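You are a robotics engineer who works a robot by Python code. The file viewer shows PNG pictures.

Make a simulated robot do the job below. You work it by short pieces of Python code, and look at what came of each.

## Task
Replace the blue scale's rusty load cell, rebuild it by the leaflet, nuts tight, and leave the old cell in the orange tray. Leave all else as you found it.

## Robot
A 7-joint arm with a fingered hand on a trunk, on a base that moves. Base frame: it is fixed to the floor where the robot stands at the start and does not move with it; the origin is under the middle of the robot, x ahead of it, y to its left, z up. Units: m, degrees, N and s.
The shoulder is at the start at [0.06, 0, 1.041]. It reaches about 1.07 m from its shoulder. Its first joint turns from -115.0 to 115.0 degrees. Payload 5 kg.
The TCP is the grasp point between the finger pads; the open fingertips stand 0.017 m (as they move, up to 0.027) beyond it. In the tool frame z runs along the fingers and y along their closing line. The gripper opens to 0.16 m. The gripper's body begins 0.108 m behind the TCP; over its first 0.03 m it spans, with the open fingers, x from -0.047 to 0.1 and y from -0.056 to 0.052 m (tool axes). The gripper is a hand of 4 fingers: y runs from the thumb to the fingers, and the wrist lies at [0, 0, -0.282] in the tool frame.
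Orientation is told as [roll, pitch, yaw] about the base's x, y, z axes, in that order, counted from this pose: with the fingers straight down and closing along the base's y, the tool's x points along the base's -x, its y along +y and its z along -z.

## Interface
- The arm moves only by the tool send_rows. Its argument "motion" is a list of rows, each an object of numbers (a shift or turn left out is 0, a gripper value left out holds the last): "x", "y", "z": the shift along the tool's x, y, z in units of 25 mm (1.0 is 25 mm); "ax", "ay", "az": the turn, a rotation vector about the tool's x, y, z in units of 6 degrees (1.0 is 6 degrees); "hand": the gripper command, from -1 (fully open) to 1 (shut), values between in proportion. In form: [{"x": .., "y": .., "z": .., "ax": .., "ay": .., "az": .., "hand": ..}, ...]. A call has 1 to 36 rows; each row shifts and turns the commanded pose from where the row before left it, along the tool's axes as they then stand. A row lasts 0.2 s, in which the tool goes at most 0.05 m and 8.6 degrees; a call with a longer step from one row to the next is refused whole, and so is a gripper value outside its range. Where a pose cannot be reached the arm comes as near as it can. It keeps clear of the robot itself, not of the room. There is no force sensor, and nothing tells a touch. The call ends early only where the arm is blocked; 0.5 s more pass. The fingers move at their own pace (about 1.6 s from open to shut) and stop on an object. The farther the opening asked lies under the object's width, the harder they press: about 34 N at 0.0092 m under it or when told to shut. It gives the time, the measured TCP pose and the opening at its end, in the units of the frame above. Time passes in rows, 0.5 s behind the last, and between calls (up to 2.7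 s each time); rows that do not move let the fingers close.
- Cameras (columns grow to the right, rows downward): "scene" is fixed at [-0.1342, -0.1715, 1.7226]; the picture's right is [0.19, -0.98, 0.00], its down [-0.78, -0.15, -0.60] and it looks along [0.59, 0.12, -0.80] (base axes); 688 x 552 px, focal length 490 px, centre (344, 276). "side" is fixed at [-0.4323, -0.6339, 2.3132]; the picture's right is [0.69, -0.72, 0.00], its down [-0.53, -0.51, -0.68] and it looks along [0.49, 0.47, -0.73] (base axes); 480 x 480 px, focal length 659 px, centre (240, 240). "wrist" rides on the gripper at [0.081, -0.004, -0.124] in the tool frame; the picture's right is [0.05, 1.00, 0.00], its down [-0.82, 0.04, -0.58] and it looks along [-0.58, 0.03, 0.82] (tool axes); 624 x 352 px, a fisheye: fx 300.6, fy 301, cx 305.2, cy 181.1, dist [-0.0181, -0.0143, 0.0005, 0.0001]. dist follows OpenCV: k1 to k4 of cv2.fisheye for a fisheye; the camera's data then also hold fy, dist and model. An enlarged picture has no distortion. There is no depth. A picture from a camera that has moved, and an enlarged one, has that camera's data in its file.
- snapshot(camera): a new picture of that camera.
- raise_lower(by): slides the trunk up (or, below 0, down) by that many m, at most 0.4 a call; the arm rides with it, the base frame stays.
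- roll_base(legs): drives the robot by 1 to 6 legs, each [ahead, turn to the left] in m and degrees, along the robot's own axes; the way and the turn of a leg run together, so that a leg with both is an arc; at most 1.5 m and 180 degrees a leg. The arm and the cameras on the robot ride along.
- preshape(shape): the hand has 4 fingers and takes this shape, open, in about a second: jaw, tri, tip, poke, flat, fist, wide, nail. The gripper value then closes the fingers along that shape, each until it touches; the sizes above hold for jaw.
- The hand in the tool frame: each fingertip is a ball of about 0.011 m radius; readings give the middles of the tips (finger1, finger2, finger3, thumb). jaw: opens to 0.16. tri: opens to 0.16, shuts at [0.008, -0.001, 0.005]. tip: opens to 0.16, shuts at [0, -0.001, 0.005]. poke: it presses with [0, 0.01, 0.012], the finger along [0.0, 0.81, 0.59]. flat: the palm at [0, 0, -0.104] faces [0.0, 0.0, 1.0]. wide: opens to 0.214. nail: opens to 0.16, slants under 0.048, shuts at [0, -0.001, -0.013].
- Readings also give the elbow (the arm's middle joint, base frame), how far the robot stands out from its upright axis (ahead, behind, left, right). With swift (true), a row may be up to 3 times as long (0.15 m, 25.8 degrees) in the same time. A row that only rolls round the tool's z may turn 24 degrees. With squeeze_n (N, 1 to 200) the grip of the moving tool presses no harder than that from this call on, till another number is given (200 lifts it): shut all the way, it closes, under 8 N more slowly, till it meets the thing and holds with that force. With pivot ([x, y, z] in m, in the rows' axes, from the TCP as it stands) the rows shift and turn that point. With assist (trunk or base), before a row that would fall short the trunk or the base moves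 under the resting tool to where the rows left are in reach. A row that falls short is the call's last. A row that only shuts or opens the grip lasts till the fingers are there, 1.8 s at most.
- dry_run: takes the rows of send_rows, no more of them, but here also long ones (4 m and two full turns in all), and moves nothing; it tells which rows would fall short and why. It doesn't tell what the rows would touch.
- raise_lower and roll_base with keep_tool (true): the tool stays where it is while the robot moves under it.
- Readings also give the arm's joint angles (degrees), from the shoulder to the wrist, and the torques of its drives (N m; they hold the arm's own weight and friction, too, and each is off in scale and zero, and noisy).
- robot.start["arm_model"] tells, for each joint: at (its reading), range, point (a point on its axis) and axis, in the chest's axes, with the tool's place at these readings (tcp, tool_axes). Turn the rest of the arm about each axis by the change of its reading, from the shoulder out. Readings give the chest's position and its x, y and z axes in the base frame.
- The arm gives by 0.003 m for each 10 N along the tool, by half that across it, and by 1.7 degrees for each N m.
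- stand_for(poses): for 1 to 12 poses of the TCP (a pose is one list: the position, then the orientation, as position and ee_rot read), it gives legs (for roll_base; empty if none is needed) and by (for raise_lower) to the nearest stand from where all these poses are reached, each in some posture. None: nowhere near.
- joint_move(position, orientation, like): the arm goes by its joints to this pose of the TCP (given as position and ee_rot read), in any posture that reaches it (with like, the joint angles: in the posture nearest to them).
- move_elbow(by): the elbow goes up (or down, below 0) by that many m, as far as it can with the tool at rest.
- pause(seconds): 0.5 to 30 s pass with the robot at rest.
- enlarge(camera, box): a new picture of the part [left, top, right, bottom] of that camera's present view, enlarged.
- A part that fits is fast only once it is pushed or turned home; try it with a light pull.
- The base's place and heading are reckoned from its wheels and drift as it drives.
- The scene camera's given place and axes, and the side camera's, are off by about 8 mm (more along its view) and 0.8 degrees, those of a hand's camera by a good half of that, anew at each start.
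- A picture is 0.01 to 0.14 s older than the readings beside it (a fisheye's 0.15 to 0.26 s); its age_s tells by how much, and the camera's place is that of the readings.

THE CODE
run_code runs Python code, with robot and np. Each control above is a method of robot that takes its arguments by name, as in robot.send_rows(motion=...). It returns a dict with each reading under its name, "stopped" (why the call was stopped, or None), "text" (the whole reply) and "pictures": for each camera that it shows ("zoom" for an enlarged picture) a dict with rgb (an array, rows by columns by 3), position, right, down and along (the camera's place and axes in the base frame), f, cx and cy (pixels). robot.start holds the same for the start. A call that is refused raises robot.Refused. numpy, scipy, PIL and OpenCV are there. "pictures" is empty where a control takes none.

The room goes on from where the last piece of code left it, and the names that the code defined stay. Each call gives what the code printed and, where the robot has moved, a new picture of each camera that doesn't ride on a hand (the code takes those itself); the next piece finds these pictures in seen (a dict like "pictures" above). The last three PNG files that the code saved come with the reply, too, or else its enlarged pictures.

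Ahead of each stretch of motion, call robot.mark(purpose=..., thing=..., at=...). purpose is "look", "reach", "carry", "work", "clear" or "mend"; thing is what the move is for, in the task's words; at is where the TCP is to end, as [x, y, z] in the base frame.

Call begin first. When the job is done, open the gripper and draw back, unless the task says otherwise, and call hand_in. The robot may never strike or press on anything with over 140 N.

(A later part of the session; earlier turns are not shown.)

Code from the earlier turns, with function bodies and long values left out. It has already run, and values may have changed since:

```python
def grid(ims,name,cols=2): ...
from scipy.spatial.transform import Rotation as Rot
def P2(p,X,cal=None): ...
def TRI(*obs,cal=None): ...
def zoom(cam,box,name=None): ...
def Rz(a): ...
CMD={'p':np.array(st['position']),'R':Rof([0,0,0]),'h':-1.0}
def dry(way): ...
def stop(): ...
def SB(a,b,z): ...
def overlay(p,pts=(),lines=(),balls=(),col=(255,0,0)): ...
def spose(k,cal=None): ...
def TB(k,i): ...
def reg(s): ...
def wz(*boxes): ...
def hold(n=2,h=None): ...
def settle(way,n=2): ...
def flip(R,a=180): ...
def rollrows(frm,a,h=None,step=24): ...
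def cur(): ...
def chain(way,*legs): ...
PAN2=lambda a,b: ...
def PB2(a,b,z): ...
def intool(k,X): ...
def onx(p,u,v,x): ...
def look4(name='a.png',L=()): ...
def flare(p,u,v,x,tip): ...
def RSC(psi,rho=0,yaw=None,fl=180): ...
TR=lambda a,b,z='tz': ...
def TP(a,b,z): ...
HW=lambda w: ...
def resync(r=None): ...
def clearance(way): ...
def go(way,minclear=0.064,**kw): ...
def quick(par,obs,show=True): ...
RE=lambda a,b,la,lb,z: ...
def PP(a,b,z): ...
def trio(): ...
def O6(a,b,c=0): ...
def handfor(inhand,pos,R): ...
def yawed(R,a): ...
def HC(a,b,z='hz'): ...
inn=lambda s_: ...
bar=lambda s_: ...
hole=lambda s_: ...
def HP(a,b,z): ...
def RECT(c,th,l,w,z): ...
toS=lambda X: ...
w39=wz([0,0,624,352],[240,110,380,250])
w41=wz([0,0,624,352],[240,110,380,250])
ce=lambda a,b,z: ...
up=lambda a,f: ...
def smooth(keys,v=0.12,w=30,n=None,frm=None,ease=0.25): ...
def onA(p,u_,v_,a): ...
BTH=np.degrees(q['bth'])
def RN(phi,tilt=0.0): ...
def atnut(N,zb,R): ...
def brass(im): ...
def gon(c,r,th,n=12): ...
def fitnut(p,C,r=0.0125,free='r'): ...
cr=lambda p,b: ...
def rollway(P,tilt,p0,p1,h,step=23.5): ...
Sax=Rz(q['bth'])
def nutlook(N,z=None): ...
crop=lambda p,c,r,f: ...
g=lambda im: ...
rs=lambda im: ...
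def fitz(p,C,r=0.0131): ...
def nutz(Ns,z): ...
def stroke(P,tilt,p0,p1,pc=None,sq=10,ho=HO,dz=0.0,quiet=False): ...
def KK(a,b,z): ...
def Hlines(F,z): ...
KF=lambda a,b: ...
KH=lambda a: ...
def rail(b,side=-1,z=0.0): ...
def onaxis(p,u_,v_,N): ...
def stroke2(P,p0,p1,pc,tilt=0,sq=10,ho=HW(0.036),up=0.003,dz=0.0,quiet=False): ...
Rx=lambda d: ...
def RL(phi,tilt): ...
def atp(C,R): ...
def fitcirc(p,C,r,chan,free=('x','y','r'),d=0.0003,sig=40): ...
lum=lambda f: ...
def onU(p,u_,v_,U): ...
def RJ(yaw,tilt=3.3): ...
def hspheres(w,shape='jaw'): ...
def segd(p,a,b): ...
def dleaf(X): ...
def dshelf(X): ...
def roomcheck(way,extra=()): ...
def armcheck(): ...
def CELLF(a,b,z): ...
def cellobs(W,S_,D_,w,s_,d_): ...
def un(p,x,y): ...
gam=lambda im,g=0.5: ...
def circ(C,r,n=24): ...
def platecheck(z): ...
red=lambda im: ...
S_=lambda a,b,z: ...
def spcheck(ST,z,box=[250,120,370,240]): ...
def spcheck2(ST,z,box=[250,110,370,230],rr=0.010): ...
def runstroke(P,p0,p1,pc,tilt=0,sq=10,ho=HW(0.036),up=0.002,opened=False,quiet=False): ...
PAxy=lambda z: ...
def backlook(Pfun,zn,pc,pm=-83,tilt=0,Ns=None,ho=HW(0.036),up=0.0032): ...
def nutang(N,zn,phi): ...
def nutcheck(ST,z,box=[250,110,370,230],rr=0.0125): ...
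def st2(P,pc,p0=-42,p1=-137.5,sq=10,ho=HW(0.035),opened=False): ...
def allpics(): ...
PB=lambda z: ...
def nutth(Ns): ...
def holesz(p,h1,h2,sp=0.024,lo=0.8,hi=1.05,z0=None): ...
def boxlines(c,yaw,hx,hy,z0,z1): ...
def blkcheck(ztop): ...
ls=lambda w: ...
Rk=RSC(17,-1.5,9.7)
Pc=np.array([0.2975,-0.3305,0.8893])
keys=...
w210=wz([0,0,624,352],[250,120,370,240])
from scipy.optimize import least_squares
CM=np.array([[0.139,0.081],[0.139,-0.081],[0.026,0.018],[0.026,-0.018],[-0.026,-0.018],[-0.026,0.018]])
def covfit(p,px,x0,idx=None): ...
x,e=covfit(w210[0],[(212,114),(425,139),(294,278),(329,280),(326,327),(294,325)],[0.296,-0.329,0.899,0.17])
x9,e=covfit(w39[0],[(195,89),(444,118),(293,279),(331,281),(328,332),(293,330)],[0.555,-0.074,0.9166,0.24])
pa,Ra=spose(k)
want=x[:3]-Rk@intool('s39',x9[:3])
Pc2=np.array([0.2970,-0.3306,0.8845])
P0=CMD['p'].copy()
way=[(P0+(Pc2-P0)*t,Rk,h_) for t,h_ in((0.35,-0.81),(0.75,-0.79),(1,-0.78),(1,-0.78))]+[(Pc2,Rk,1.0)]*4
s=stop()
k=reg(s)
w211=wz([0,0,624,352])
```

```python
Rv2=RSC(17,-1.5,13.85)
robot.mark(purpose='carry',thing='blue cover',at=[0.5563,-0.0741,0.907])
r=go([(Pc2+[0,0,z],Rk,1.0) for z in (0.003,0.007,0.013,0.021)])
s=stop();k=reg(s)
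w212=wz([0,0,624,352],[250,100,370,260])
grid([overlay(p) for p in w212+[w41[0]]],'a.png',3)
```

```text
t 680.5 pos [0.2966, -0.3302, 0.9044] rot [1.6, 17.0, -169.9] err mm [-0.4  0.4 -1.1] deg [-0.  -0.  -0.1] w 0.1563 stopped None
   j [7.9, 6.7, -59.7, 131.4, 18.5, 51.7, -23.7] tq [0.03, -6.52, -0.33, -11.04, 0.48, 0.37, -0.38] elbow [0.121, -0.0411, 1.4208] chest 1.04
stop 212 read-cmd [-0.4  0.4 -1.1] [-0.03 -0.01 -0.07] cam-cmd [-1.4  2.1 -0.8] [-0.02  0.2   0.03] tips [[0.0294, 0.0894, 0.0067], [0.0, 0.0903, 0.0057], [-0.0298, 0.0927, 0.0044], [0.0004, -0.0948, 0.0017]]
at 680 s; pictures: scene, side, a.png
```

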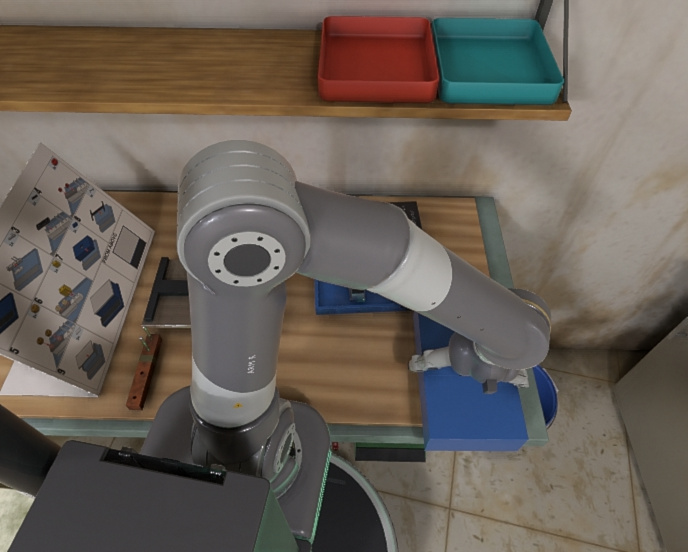

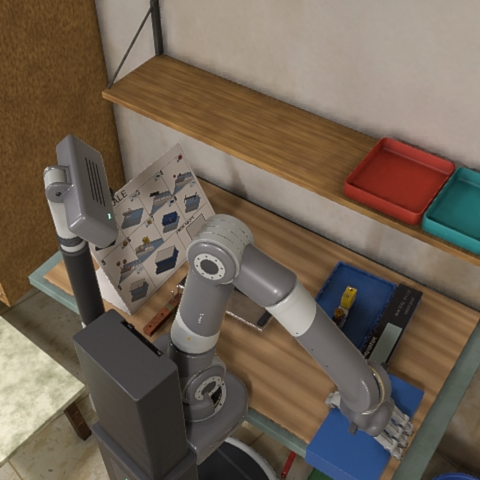

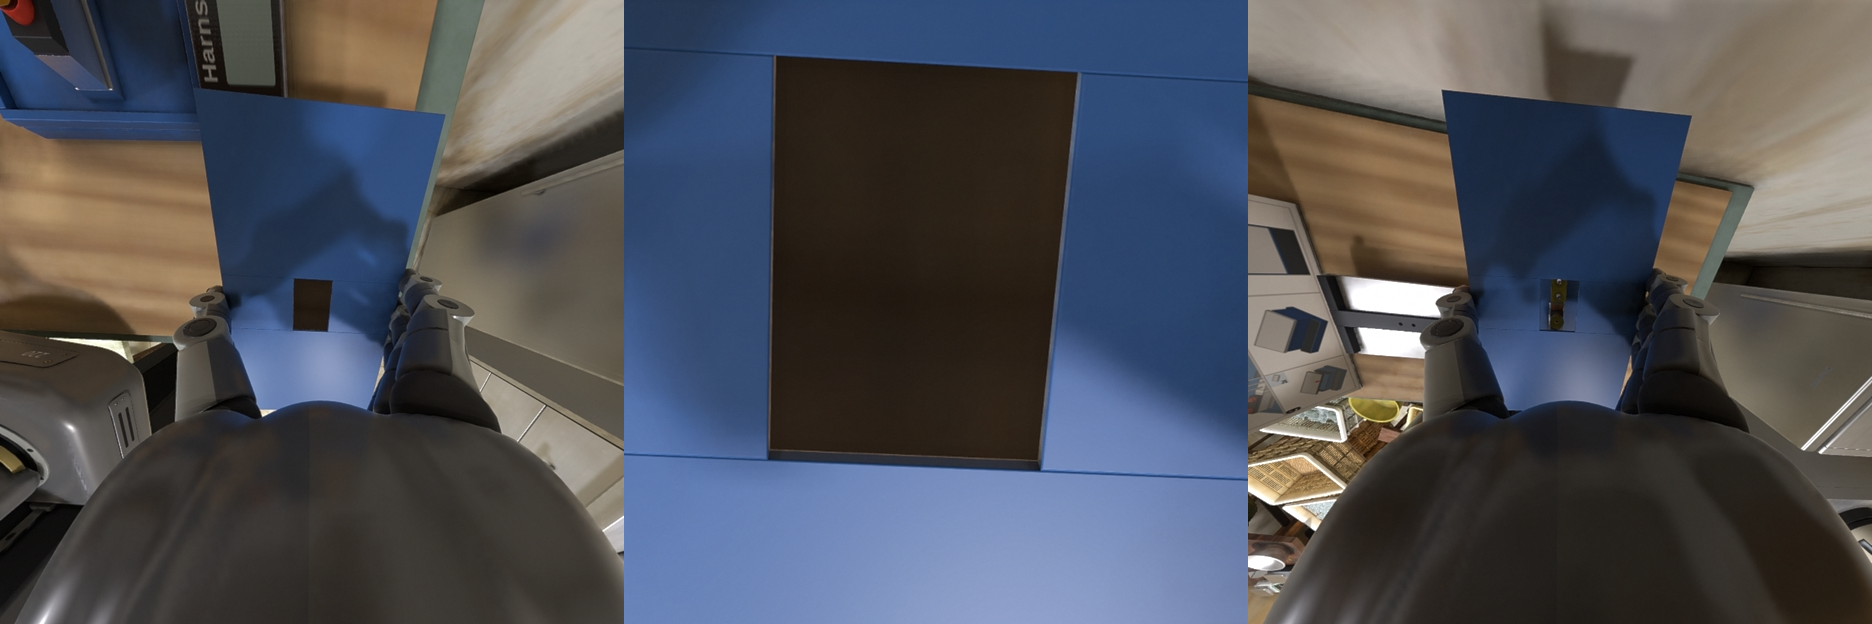

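```python
Pv2=np.array([0.5556,-0.0746,0.9067])
P0=CMD['p'].copy()
keys=[(P0+[0.003,0.003,0.05],Rk,1.0),(P0+[0.035,0.04,0.088],RSC(17,-1.5,10.3),1.0),((P0+Pv2)/2+[0,0,0.104],RSC(17,-1.5,11.8),1.0),(Pv2+[-0.014,-0.014,0.096],RSC(17,-1.5,13.6),1.0),(Pv2+[0,0,0.075],Rv2,1.0),(Pv2+[0,0,0.05],Rv2,1.0),(Pv2+[0,0,0.026],Rv2,1.0)]
way=settle(smooth(keys,v=0.11),1)
print(len(way),clearance(way))
for P_,R_,h_ in way: print(toS(P_),round(P_[2]+0.009-0.067,3))
dry(way)
```

```text
31 0.07240773251407295
[-0.3127 -0.1873  0.9072] 0.849
[-0.3127 -0.1872  0.9121] 0.854
[-0.3124 -0.1871  0.9202] 0.862
[-0.3119 -0.1868  0.9308] 0.873
[-0.3107 -0.1861  0.9434] 0.885
[-0.3089 -0.1849  0.9566] 0.899
[-0.3013 -0.1795  0.9708] 0.913
[-0.2857 -0.1682  0.9849] 0.927
[-0.2687 -0.1566  0.9936] 0.936
[-0.2522 -0.1465  0.9982] 0.94
[-0.2342 -0.1363  1.0022] 0.944
[-0.2151 -0.126   1.0055] 0.948
[-0.1956 -0.1156  1.008 ] 0.95
[-0.1761 -0.1051  1.0095] 0.952
[-0.1572 -0.0945  1.0101] 0.952
[-0.1383 -0.0836  1.01  ] 0.952
[-0.1187 -0.0721  1.0097] 0.952
[-0.099  -0.0604  1.0092] 0.951
[-0.0794 -0.0487  1.0084] 0.95
[-0.0605 -0.0373  1.0073] 0.949
[-0.0427 -0.0266  1.0059] 0.948
[-0.0262 -0.0167  1.004 ] 0.946
[-0.0111 -0.0076  0.9997] 0.942
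[-4.000e-04 -1.100e-03  9.837e-01] 0.926
[-2.000e-04 -1.000e-03  9.688e-01] 0.911
[-2.000e-04 -1.000e-03  9.555e-01] 0.897
[-2.000e-04 -1.000e-03  9.455e-01] 0.887
[-2.000e-04 -1.000e-03  9.384e-01] 0.88
[-2.000e-04 -1.000e-03  9.341e-01] 0.876
[-2.000e-04 -1.000e-03  9.327e-01] 0.875
[-2.000e-04 -1.000e-03  9.327e-01] 0.875
every row is in reach
fingertips at the last pose, as now bent (base frame): [[0.607, -0.154, 0.936], [0.579, -0.162, 0.928], [0.551, -0.171, 0.921], [0.534, 0.018, 0.927]]
at 680 s; pictures: scene, side
```

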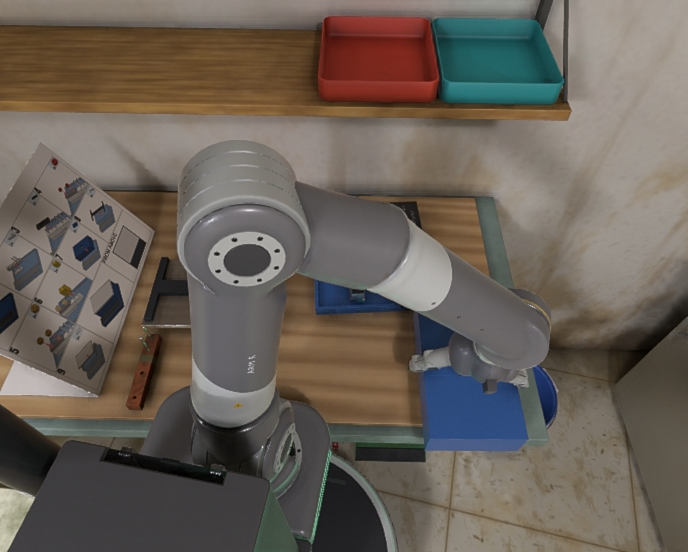

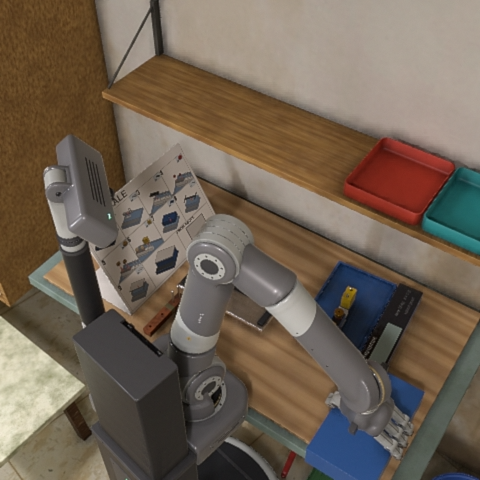

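```python
r=go(way)
s=stop();k=reg(s)
w213=wz([0,0,624,352],[250,100,370,260])
z213=[zoom('scene',[300,270,420,325]),zoom('side',[285,310,375,380]),zoom('scene',[300,165,420,230]),zoom('side',[320,235,420,320])]
def covL(dz,c=(0,-0.0005),yaw=BTH): return boxlines(SB(c[0],c[1],0),yaw,0.139,0.081,0.9166+dz-0.067,0.9166+dz)
grid([overlay(p,lines=covL(0.0245)) for p in z213],'b.png',2)
grid([overlay(p,lines=covL(0.0245)) for p in w213],'a.png',2)
```

```text
t 686.8 pos [0.5559, -0.074, 0.9323] rot [1.8, 17.1, -165.8] err mm [ 0.3  0.6 -0.4] deg [-0.2 -0.2 -0.2] w 0.1567 stopped None
   j [-7.9, 8.4, -21.1, 121.3, 4.9, 41.5, 41.2] tq [0.03, -14.2, -0.09, -12.01, 0.15, -0.54, -0.39] elbow [0.1522, 0.0001, 1.4184] chest 1.0401
stop 213 read-cmd [ 0.3  0.6 -0.4] [-0.19 -0.16 -0.18] cam-cmd [-0.6  0.6 -1.5] [-0.26 -0.19  0.02] tips [[0.0297, 0.0868, 0.0071], [0.0005, 0.0885, 0.0071], [-0.0294, 0.0911, 0.0052], [-0.0001, -0.0965, 0.0006]]
at 687 s; pictures: scene, side, b.png, a.png
```

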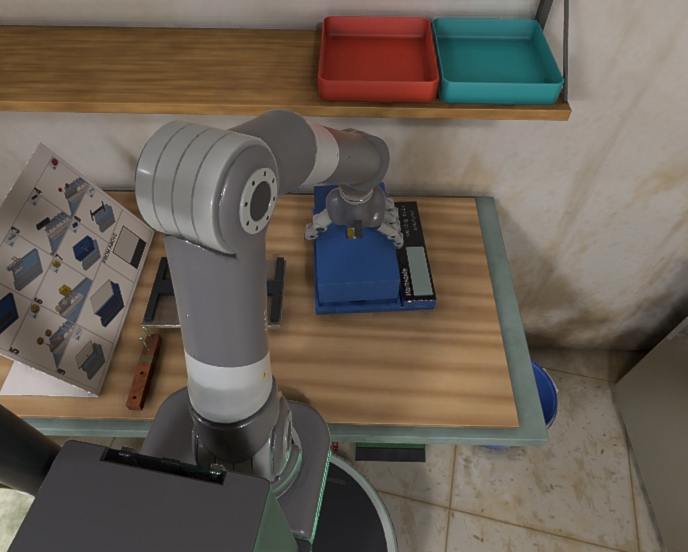

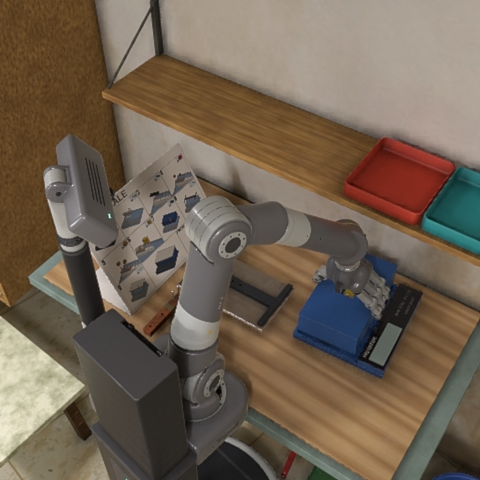

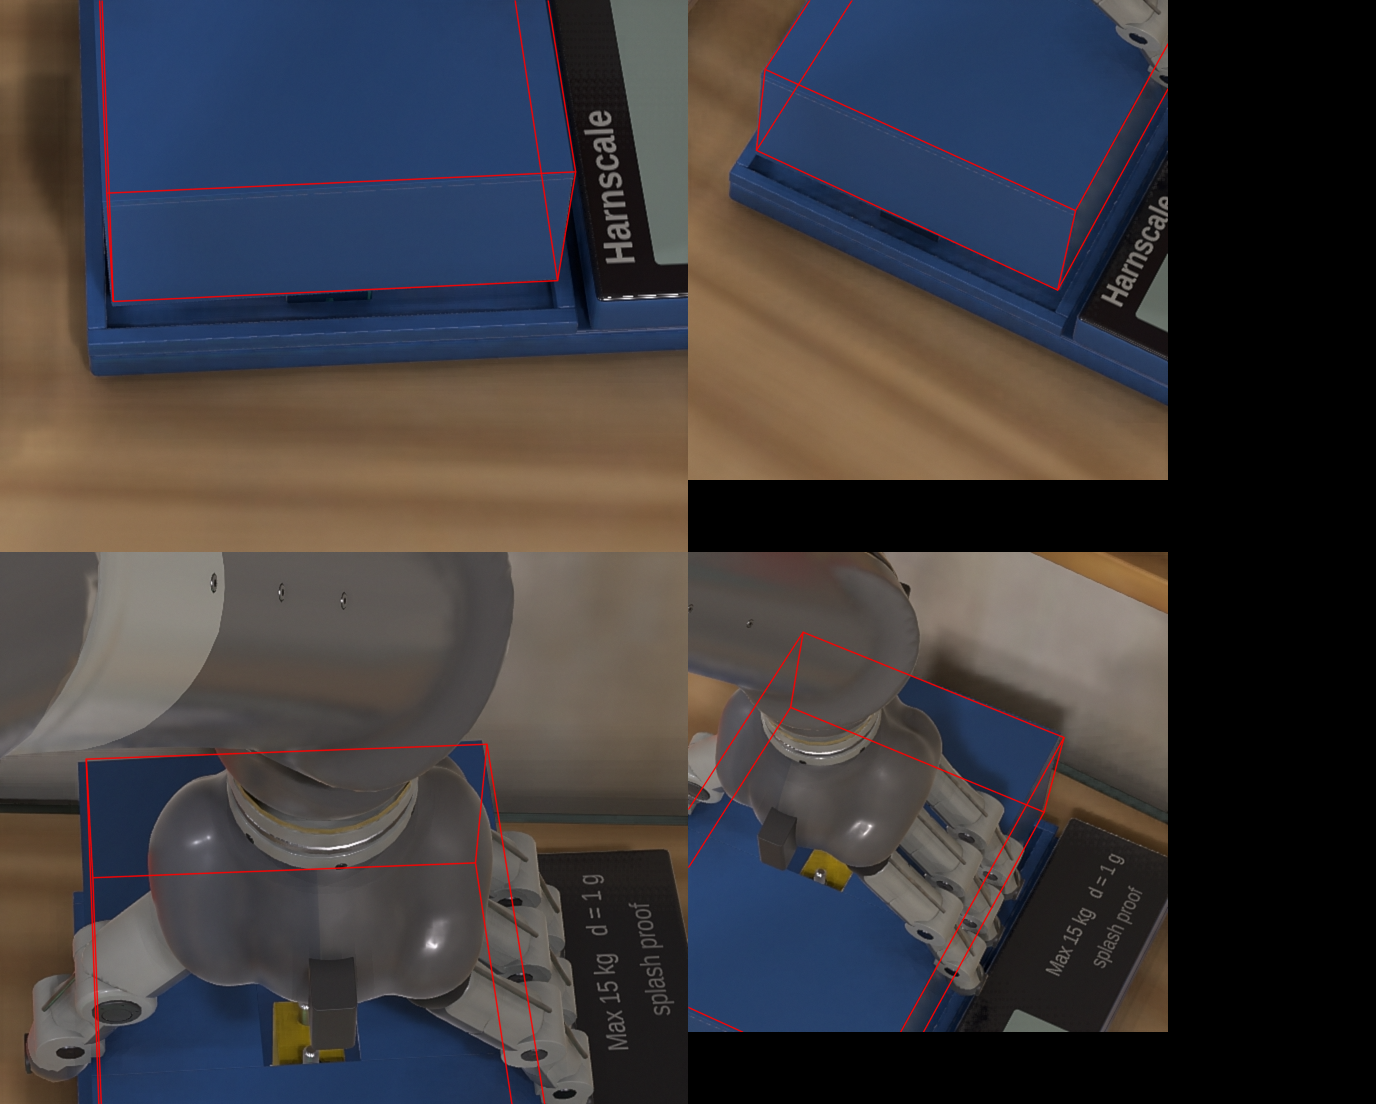

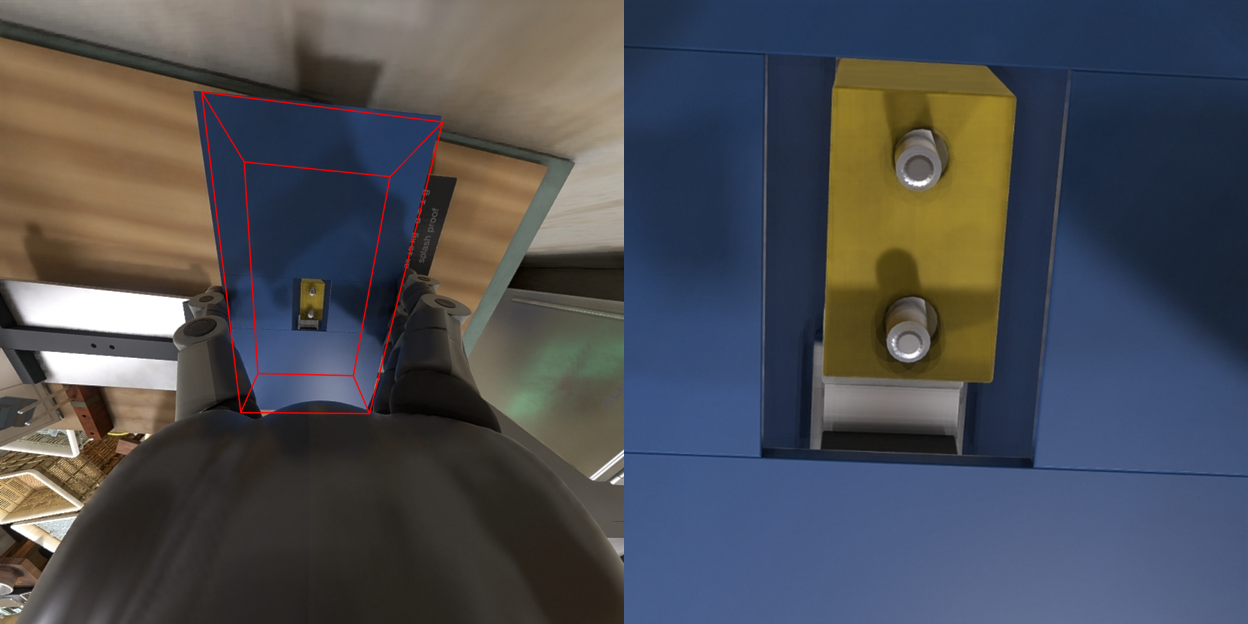

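```python
zq=[zoom('scene',[308,280,338,316]),zoom('scene',[382,278,412,314]),zoom('side',[288,312,314,344]),zoom('side',[345,338,371,372]),zoom('scene',[305,178,335,216]),zoom('side',[380,252,410,292])]
def G(p,g=0.6):
    pp=dict(p); pp['rgb']=gam(p['rgb'],g); return pp
grid([overlay(G(p)) for p in zq[:4]],'a.png',2)
grid([overlay(G(p)) for p in zq[4:]],'b.png',2)
```

```text
at 687 s; pictures: a.png, b.png
```

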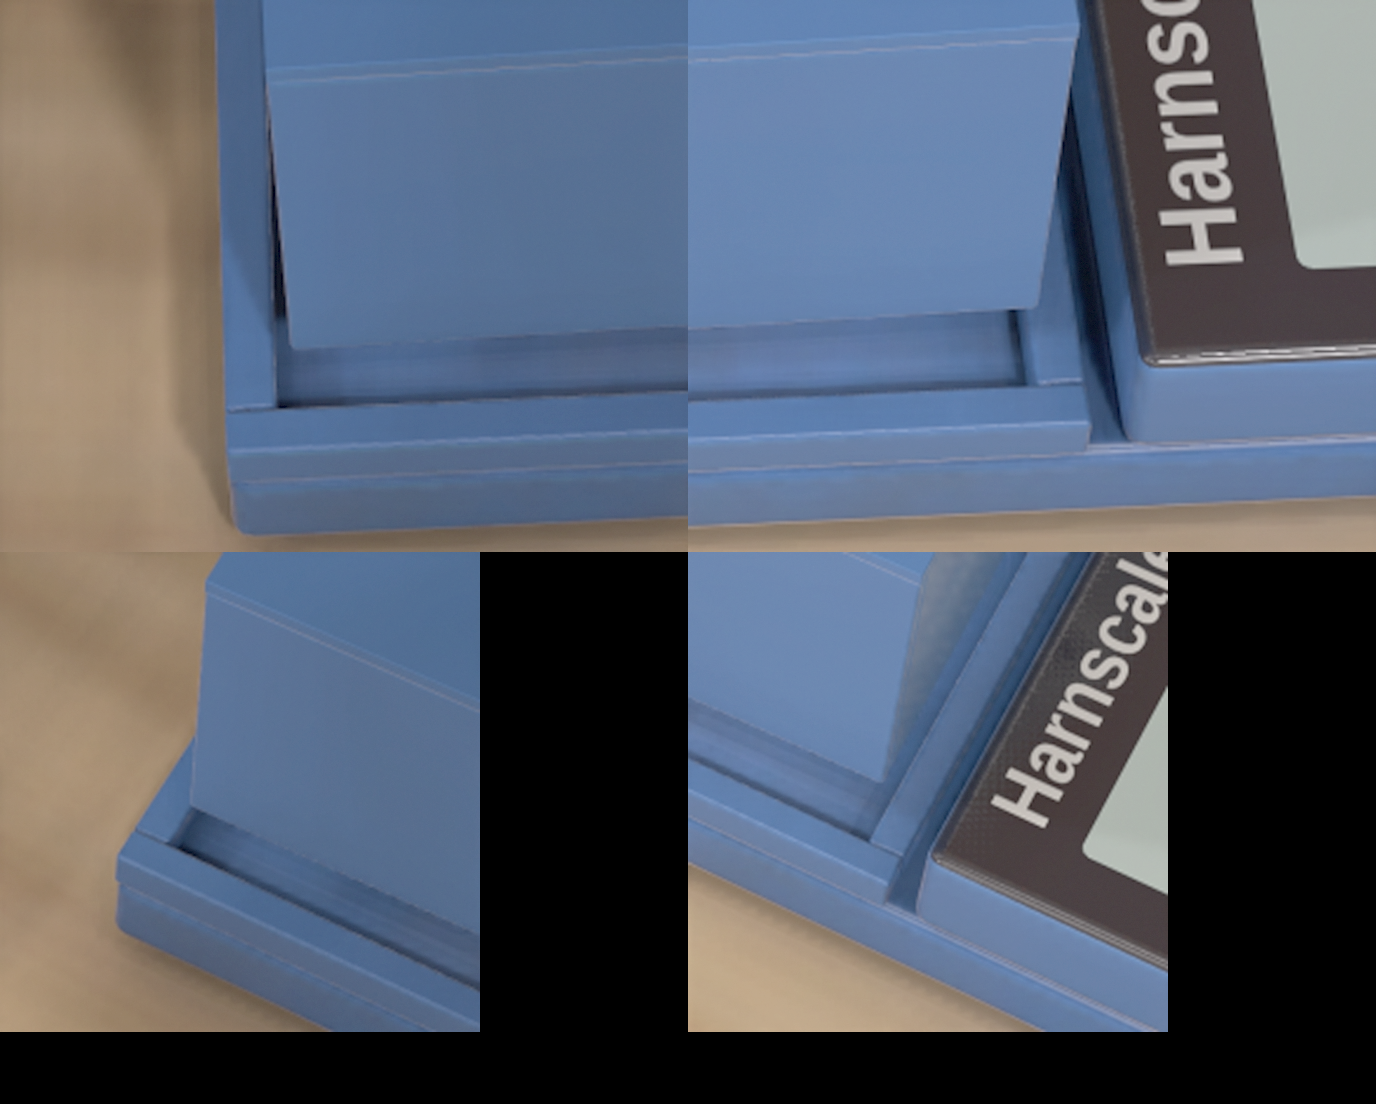

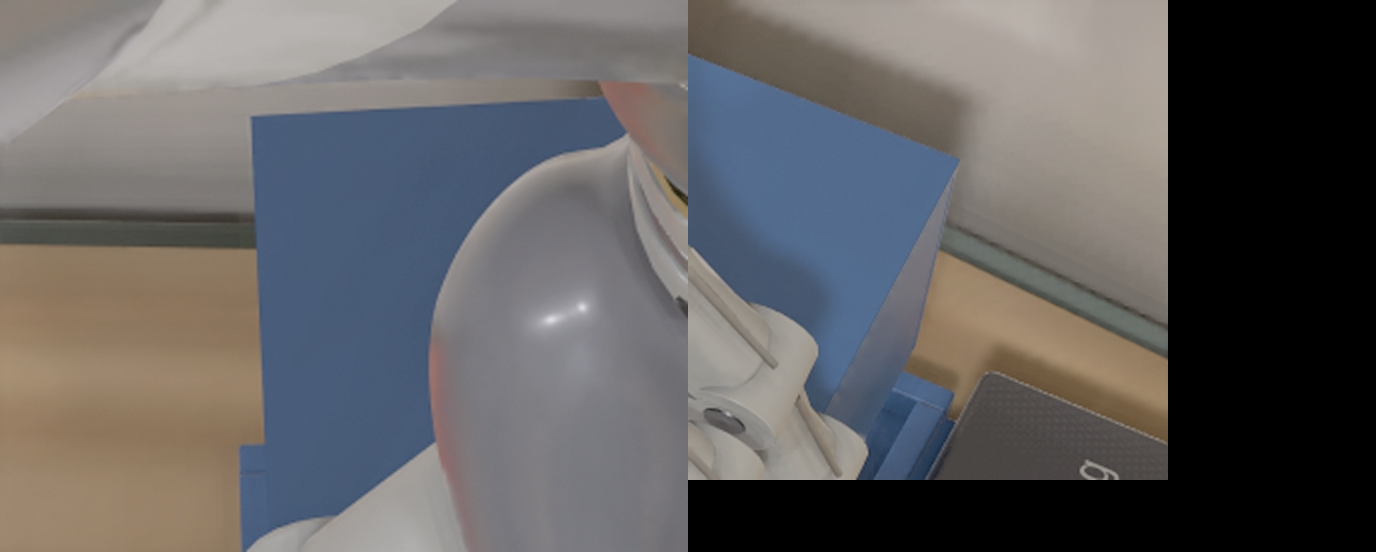

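```python
def fitbox(obs,x0,dims,free_dims=False,rot=True,prior=None):
    def F(x,m):
        D=x[6:9] if free_dims else dims
        Rm=Rot.from_rotvec(x[3:6]*([1,1,1] if rot else [0,0,1])).as_matrix()
        return SB(0,0,0)+Sax@(x[:3]+Rm@(np.array(m)*D))
    def res(x):
        r=[(P2(p,F(x,m))-np.array(px))/ (p['f']/3000 if p['cam']!='wrist' else 1.0) for p,px,m in obs]
        r=np.concatenate(r)
        return np.r_[r,(x[6:9]-np.array(dims))*(300 if free_dims else 1e4),(x[3:5]*(0 if rot else 1e4))]
    o=least_squares(res,np.r_[x0,dims],x_scale=[1e-3]*3+[1e-2]*3+[1e-3]*3)
    print('c',np.round(o.x[:3],4),'rot deg',np.round(np.degrees(o.x[3:6]),2),'dims',np.round(o.x[6:],4),'res',np.round(o.fun[:2*len(obs)],1)); return o.x,F
rim=[(zq[0],(276,407),(-1,1,0)),(zq[2],(171,293),(-1,1,0)),(zq[1],(352,384),(-1,-1,0)),(zq[3],(183,288),(-1,-1,0)),(zq[5],(231,400),(1,-1,0)),(zq[4],(241,474),(1,1.09,0))]
xr,_=fitbox(rim,[0,0,0.858,0,0,0],[0.14,0.083,0.01],True,False)
cov=[(zq[0],(291,349),(-1,1,-1)),(zq[2],(190,255),(-1,1,-1)),(zq[1],(348,308),(-1,-1,-1)),(zq[3],(195,232),(-1,-1,-1)),(zq[0],(266,69),(-1,1,0)),(zq[2],(206,30),(-1,1,0)),(zq[1],(390,21),(-1,-1,0)),(zq[3],(235,21),(-1,-1,0)),(zq[4],(251,117),(1,1,0)),(zq[5],(272,159),(1,-1,0)),(zq[5],(227,344),(1,-1,-1)),(z213[2],(484,741-552),(1,-1,0))]
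xc,F=fitbox(cov,[0,0,0.94,0,0,0],[0.139,0.081,0.067],True)
print([toS(F(xc,m)) for m in((1,1,-1),(1,-1,-1),(-1,-1,-1),(-1,1,-1))])
for a,b in ((0,1),(2,3)): print(toS(TRI((rim[a][0],*rim[a][1]),(rim[b][0],*rim[b][1]))[0]),toS(TRI((cov[a][0],*cov[a][1]),(cov[b][0],*cov[b][1]))[0]))
```

```text
c [-5.000e-04 -6.000e-04  8.588e-01] rot deg [ 0.    0.   -0.26] dims [0.1399 0.0832 0.01  ] res [ 0.9 -0.2 -0.  -0.6 -0.3  0.2 -0.3  0.5  0.1  1.  -0.9 -0.5]
c [-0.0011  0.0014  0.9409] rot deg [-0.98 -1.25  0.34] dims [0.1375 0.0816 0.0677] res [ 0.2  0.3  0.6 -0.5  0.5 -0.4  0.1 -0.3 -0.3 -0.1  0.2 -0.8  0.2  1.
 -0.3  0.3  0.  -0.2 -0.4  0.6  0.4  1.2 -1.  -0.7]
[array([0.1374, 0.0827, 0.8749]), array([ 0.1383, -0.0805,  0.8777]), array([-0.1366, -0.0822,  0.8717]), array([-0.1376,  0.081 ,  0.8689])]
[-0.139   0.0836  0.8568] [-0.1381  0.0811  0.8693]
[-0.1408 -0.0832  0.8591] [-0.1364 -0.0821  0.8711]
at 687 s; pictures: none, as the robot has not moved
```

```python
Cb=np.mean([F(xc,m) for m in((1,1,-1),(1,-1,-1),(-1,-1,-1),(-1,1,-1))],0)
dR=Sax@Rot.from_rotvec(np.radians([0,0,-0.22])).as_matrix()@Rot.from_rotvec(xc[3:6]).as_matrix().T@Sax.T
Ct=SB(-0.0005,-0.0006,0.8615)
P0=CMD['p'].copy(); Rv3=dR@CMD['R']; Pv3=Ct+dR@(P0-Cb); print(toS(P0),toS(Pv3))
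way=settle(smooth([(Pv3,Rv3,1.0)],n=4),1); print(clearance(way))
r=go(way)
s=stop();k=reg(s)
zq=[zoom('scene',[308,280,338,316]),zoom('scene',[382,278,412,314]),zoom('side',[288,312,314,344]),zoom('side',[345,338,371,372]),zoom('scene',[305,178,335,216]),zoom('side',[380,252,410,292])]
w214=wz([250,100,370,260])
L=boxlines(Ct,BTH-0.24,0.1375,0.0816,0.8615,0.8615+0.0677)
grid([overlay(G(p),lines=L) for p in zq[:4]],'a.png',2)
grid([overlay(G(p),lines=L) for p in zq[4:]+w214],'b.png',2)
```

```text
[-2.000e-04 -1.000e-03  9.327e-01] [ 2.000e-04 -2.800e-03  9.209e-01]
0.07522655462118587
t 687.9 pos [0.5565, -0.0749, 0.9192] rot [0.7, 15.6, -166.5] err mm [ 0.1  1.4 -1.7] deg [-0.2  0.1 -0. ] w 0.1563 stopped None
   j [-7.4, 10.6, -21.0, 120.4, 5.9, 42.3, 40.5] tq [-0.53, -15.24, -0.18, -11.8, 0.1, -0.45, -0.32] elbow [0.1689, 0.0005, 1.4156] chest 1.04
stop 214 read-cmd [ 0.1  1.4 -1.7] [-0.18  0.11 -0.  ] cam-cmd [ 1.2  1.  -2.9] [-0.26  0.1   0.16] tips [[0.0297, 0.0868, 0.0071], [0.0005, 0.0885, 0.0071], [-0.0294, 0.0911, 0.0052], [-0.0001, -0.0965, 0.0006]]
at 688 s; pictures: scene, side, a.png, b.png
```

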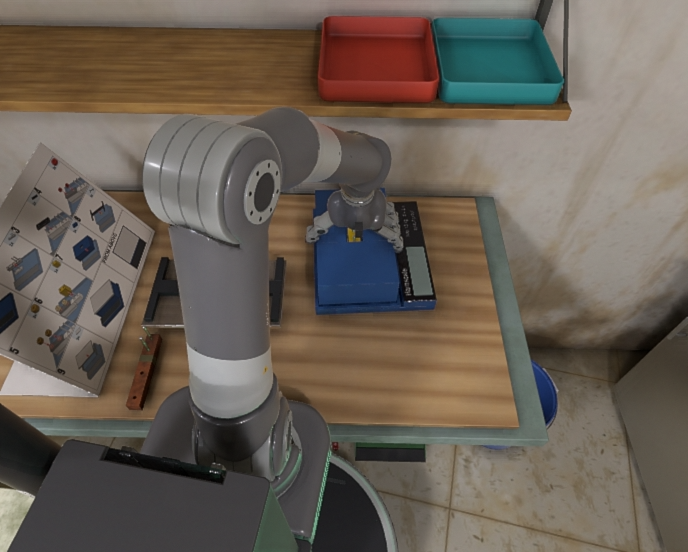

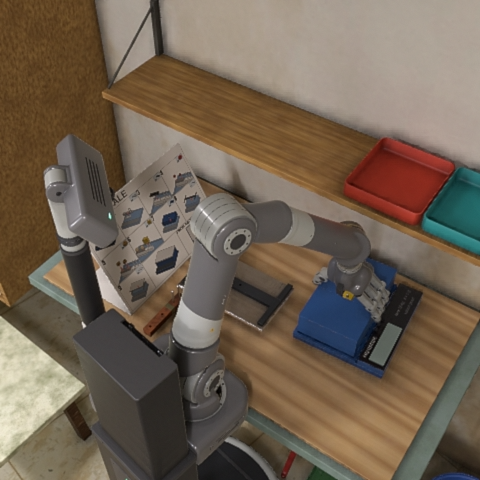

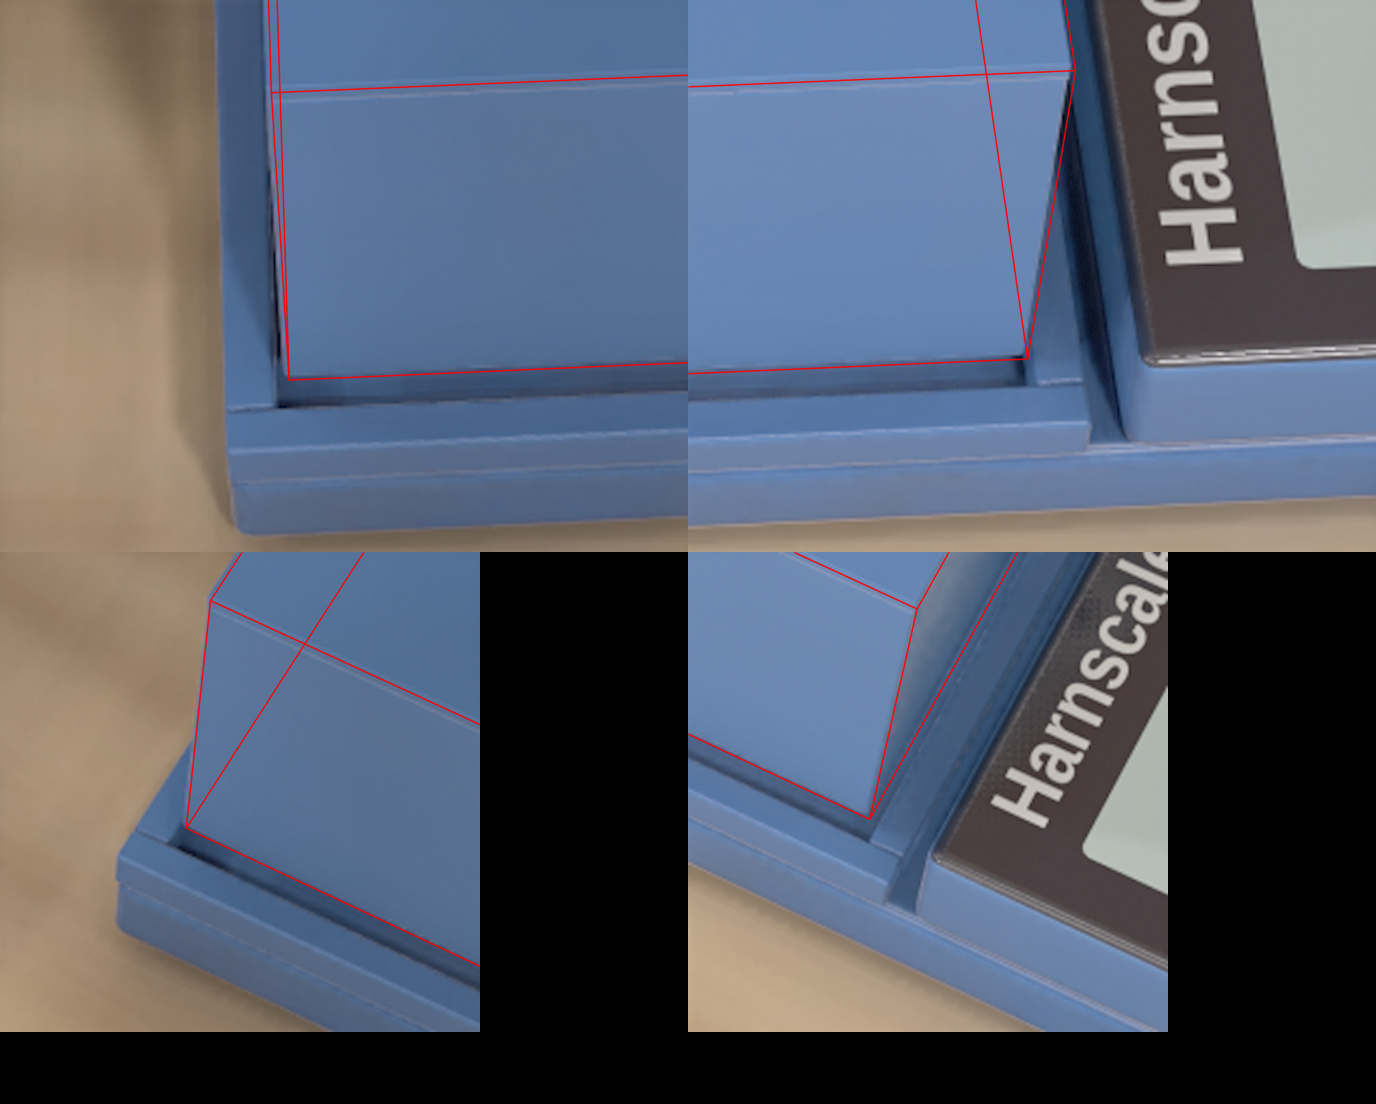

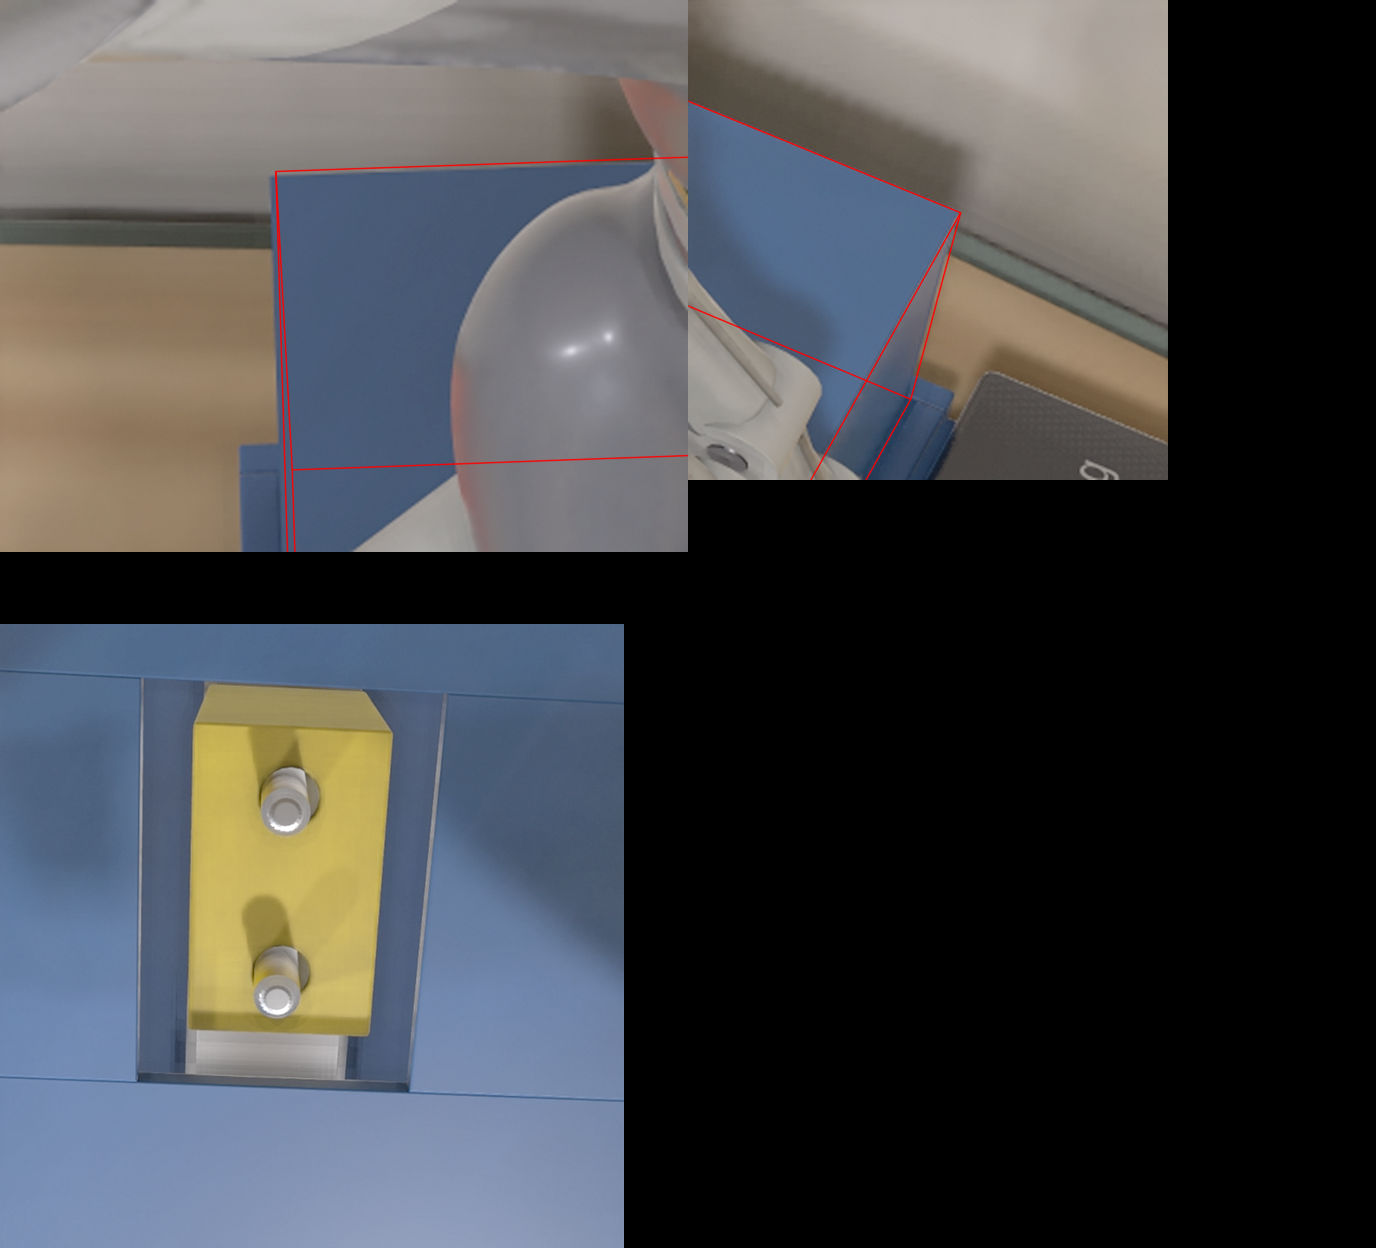

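```python
Pv4=Pv3+Sax@np.array([-0.0004,-0.0007,0])
r=go(settle([(Pv4-[0,0,z],Rv3,1.0) for z in (0.001,0.003,0.005,0.008,0.011)],1))
s=stop();k=reg(s)
zq=[zoom('scene',[308,280,338,316]),zoom('scene',[382,278,412,314]),zoom('side',[288,312,314,344]),zoom('side',[345,338,371,372]),zoom('scene',[305,178,335,216]),zoom('side',[380,252,410,292])]
w215=wz([250,100,370,260])
L=boxlines(Ct,BTH-0.24,0.1375,0.0816,0.8495,0.8495+0.0677)
grid([overlay(G(p),lines=L) for p in zq[:4]],'a.png',2)
grid([overlay(G(p),lines=L) for p in zq[4:]+w215],'b.png',2)
```

```text
t 689.4 pos [0.5567, -0.0773, 0.9085] rot [1.0, 15.8, -166.5] err mm [ 0.5 -0.2 -1.4] deg [-0.4 -0.2 -0.1] w 0.1564 stopped None
   j [-6.8, 11.5, -20.6, 121.0, 7.6, 40.5, 39.6] tq [-0.57, -14.37, -0.15, -11.74, 0.04, -0.34, -0.31] elbow [0.174, -0.0001, 1.4107] chest 1.0401
stop 215 read-cmd [ 0.5 -0.2 -1.4] [-0.42 -0.15 -0.08] cam-cmd [ 1.2  0.9 -2.2] [-0.39 -0.15  0.06] tips [[0.0297, 0.0868, 0.0071], [0.0005, 0.0885, 0.0071], [-0.0294, 0.0911, 0.0052], [-0.0001, -0.0965, 0.0006]]
at 690 s; pictures: scene, side, a.png, b.png
```

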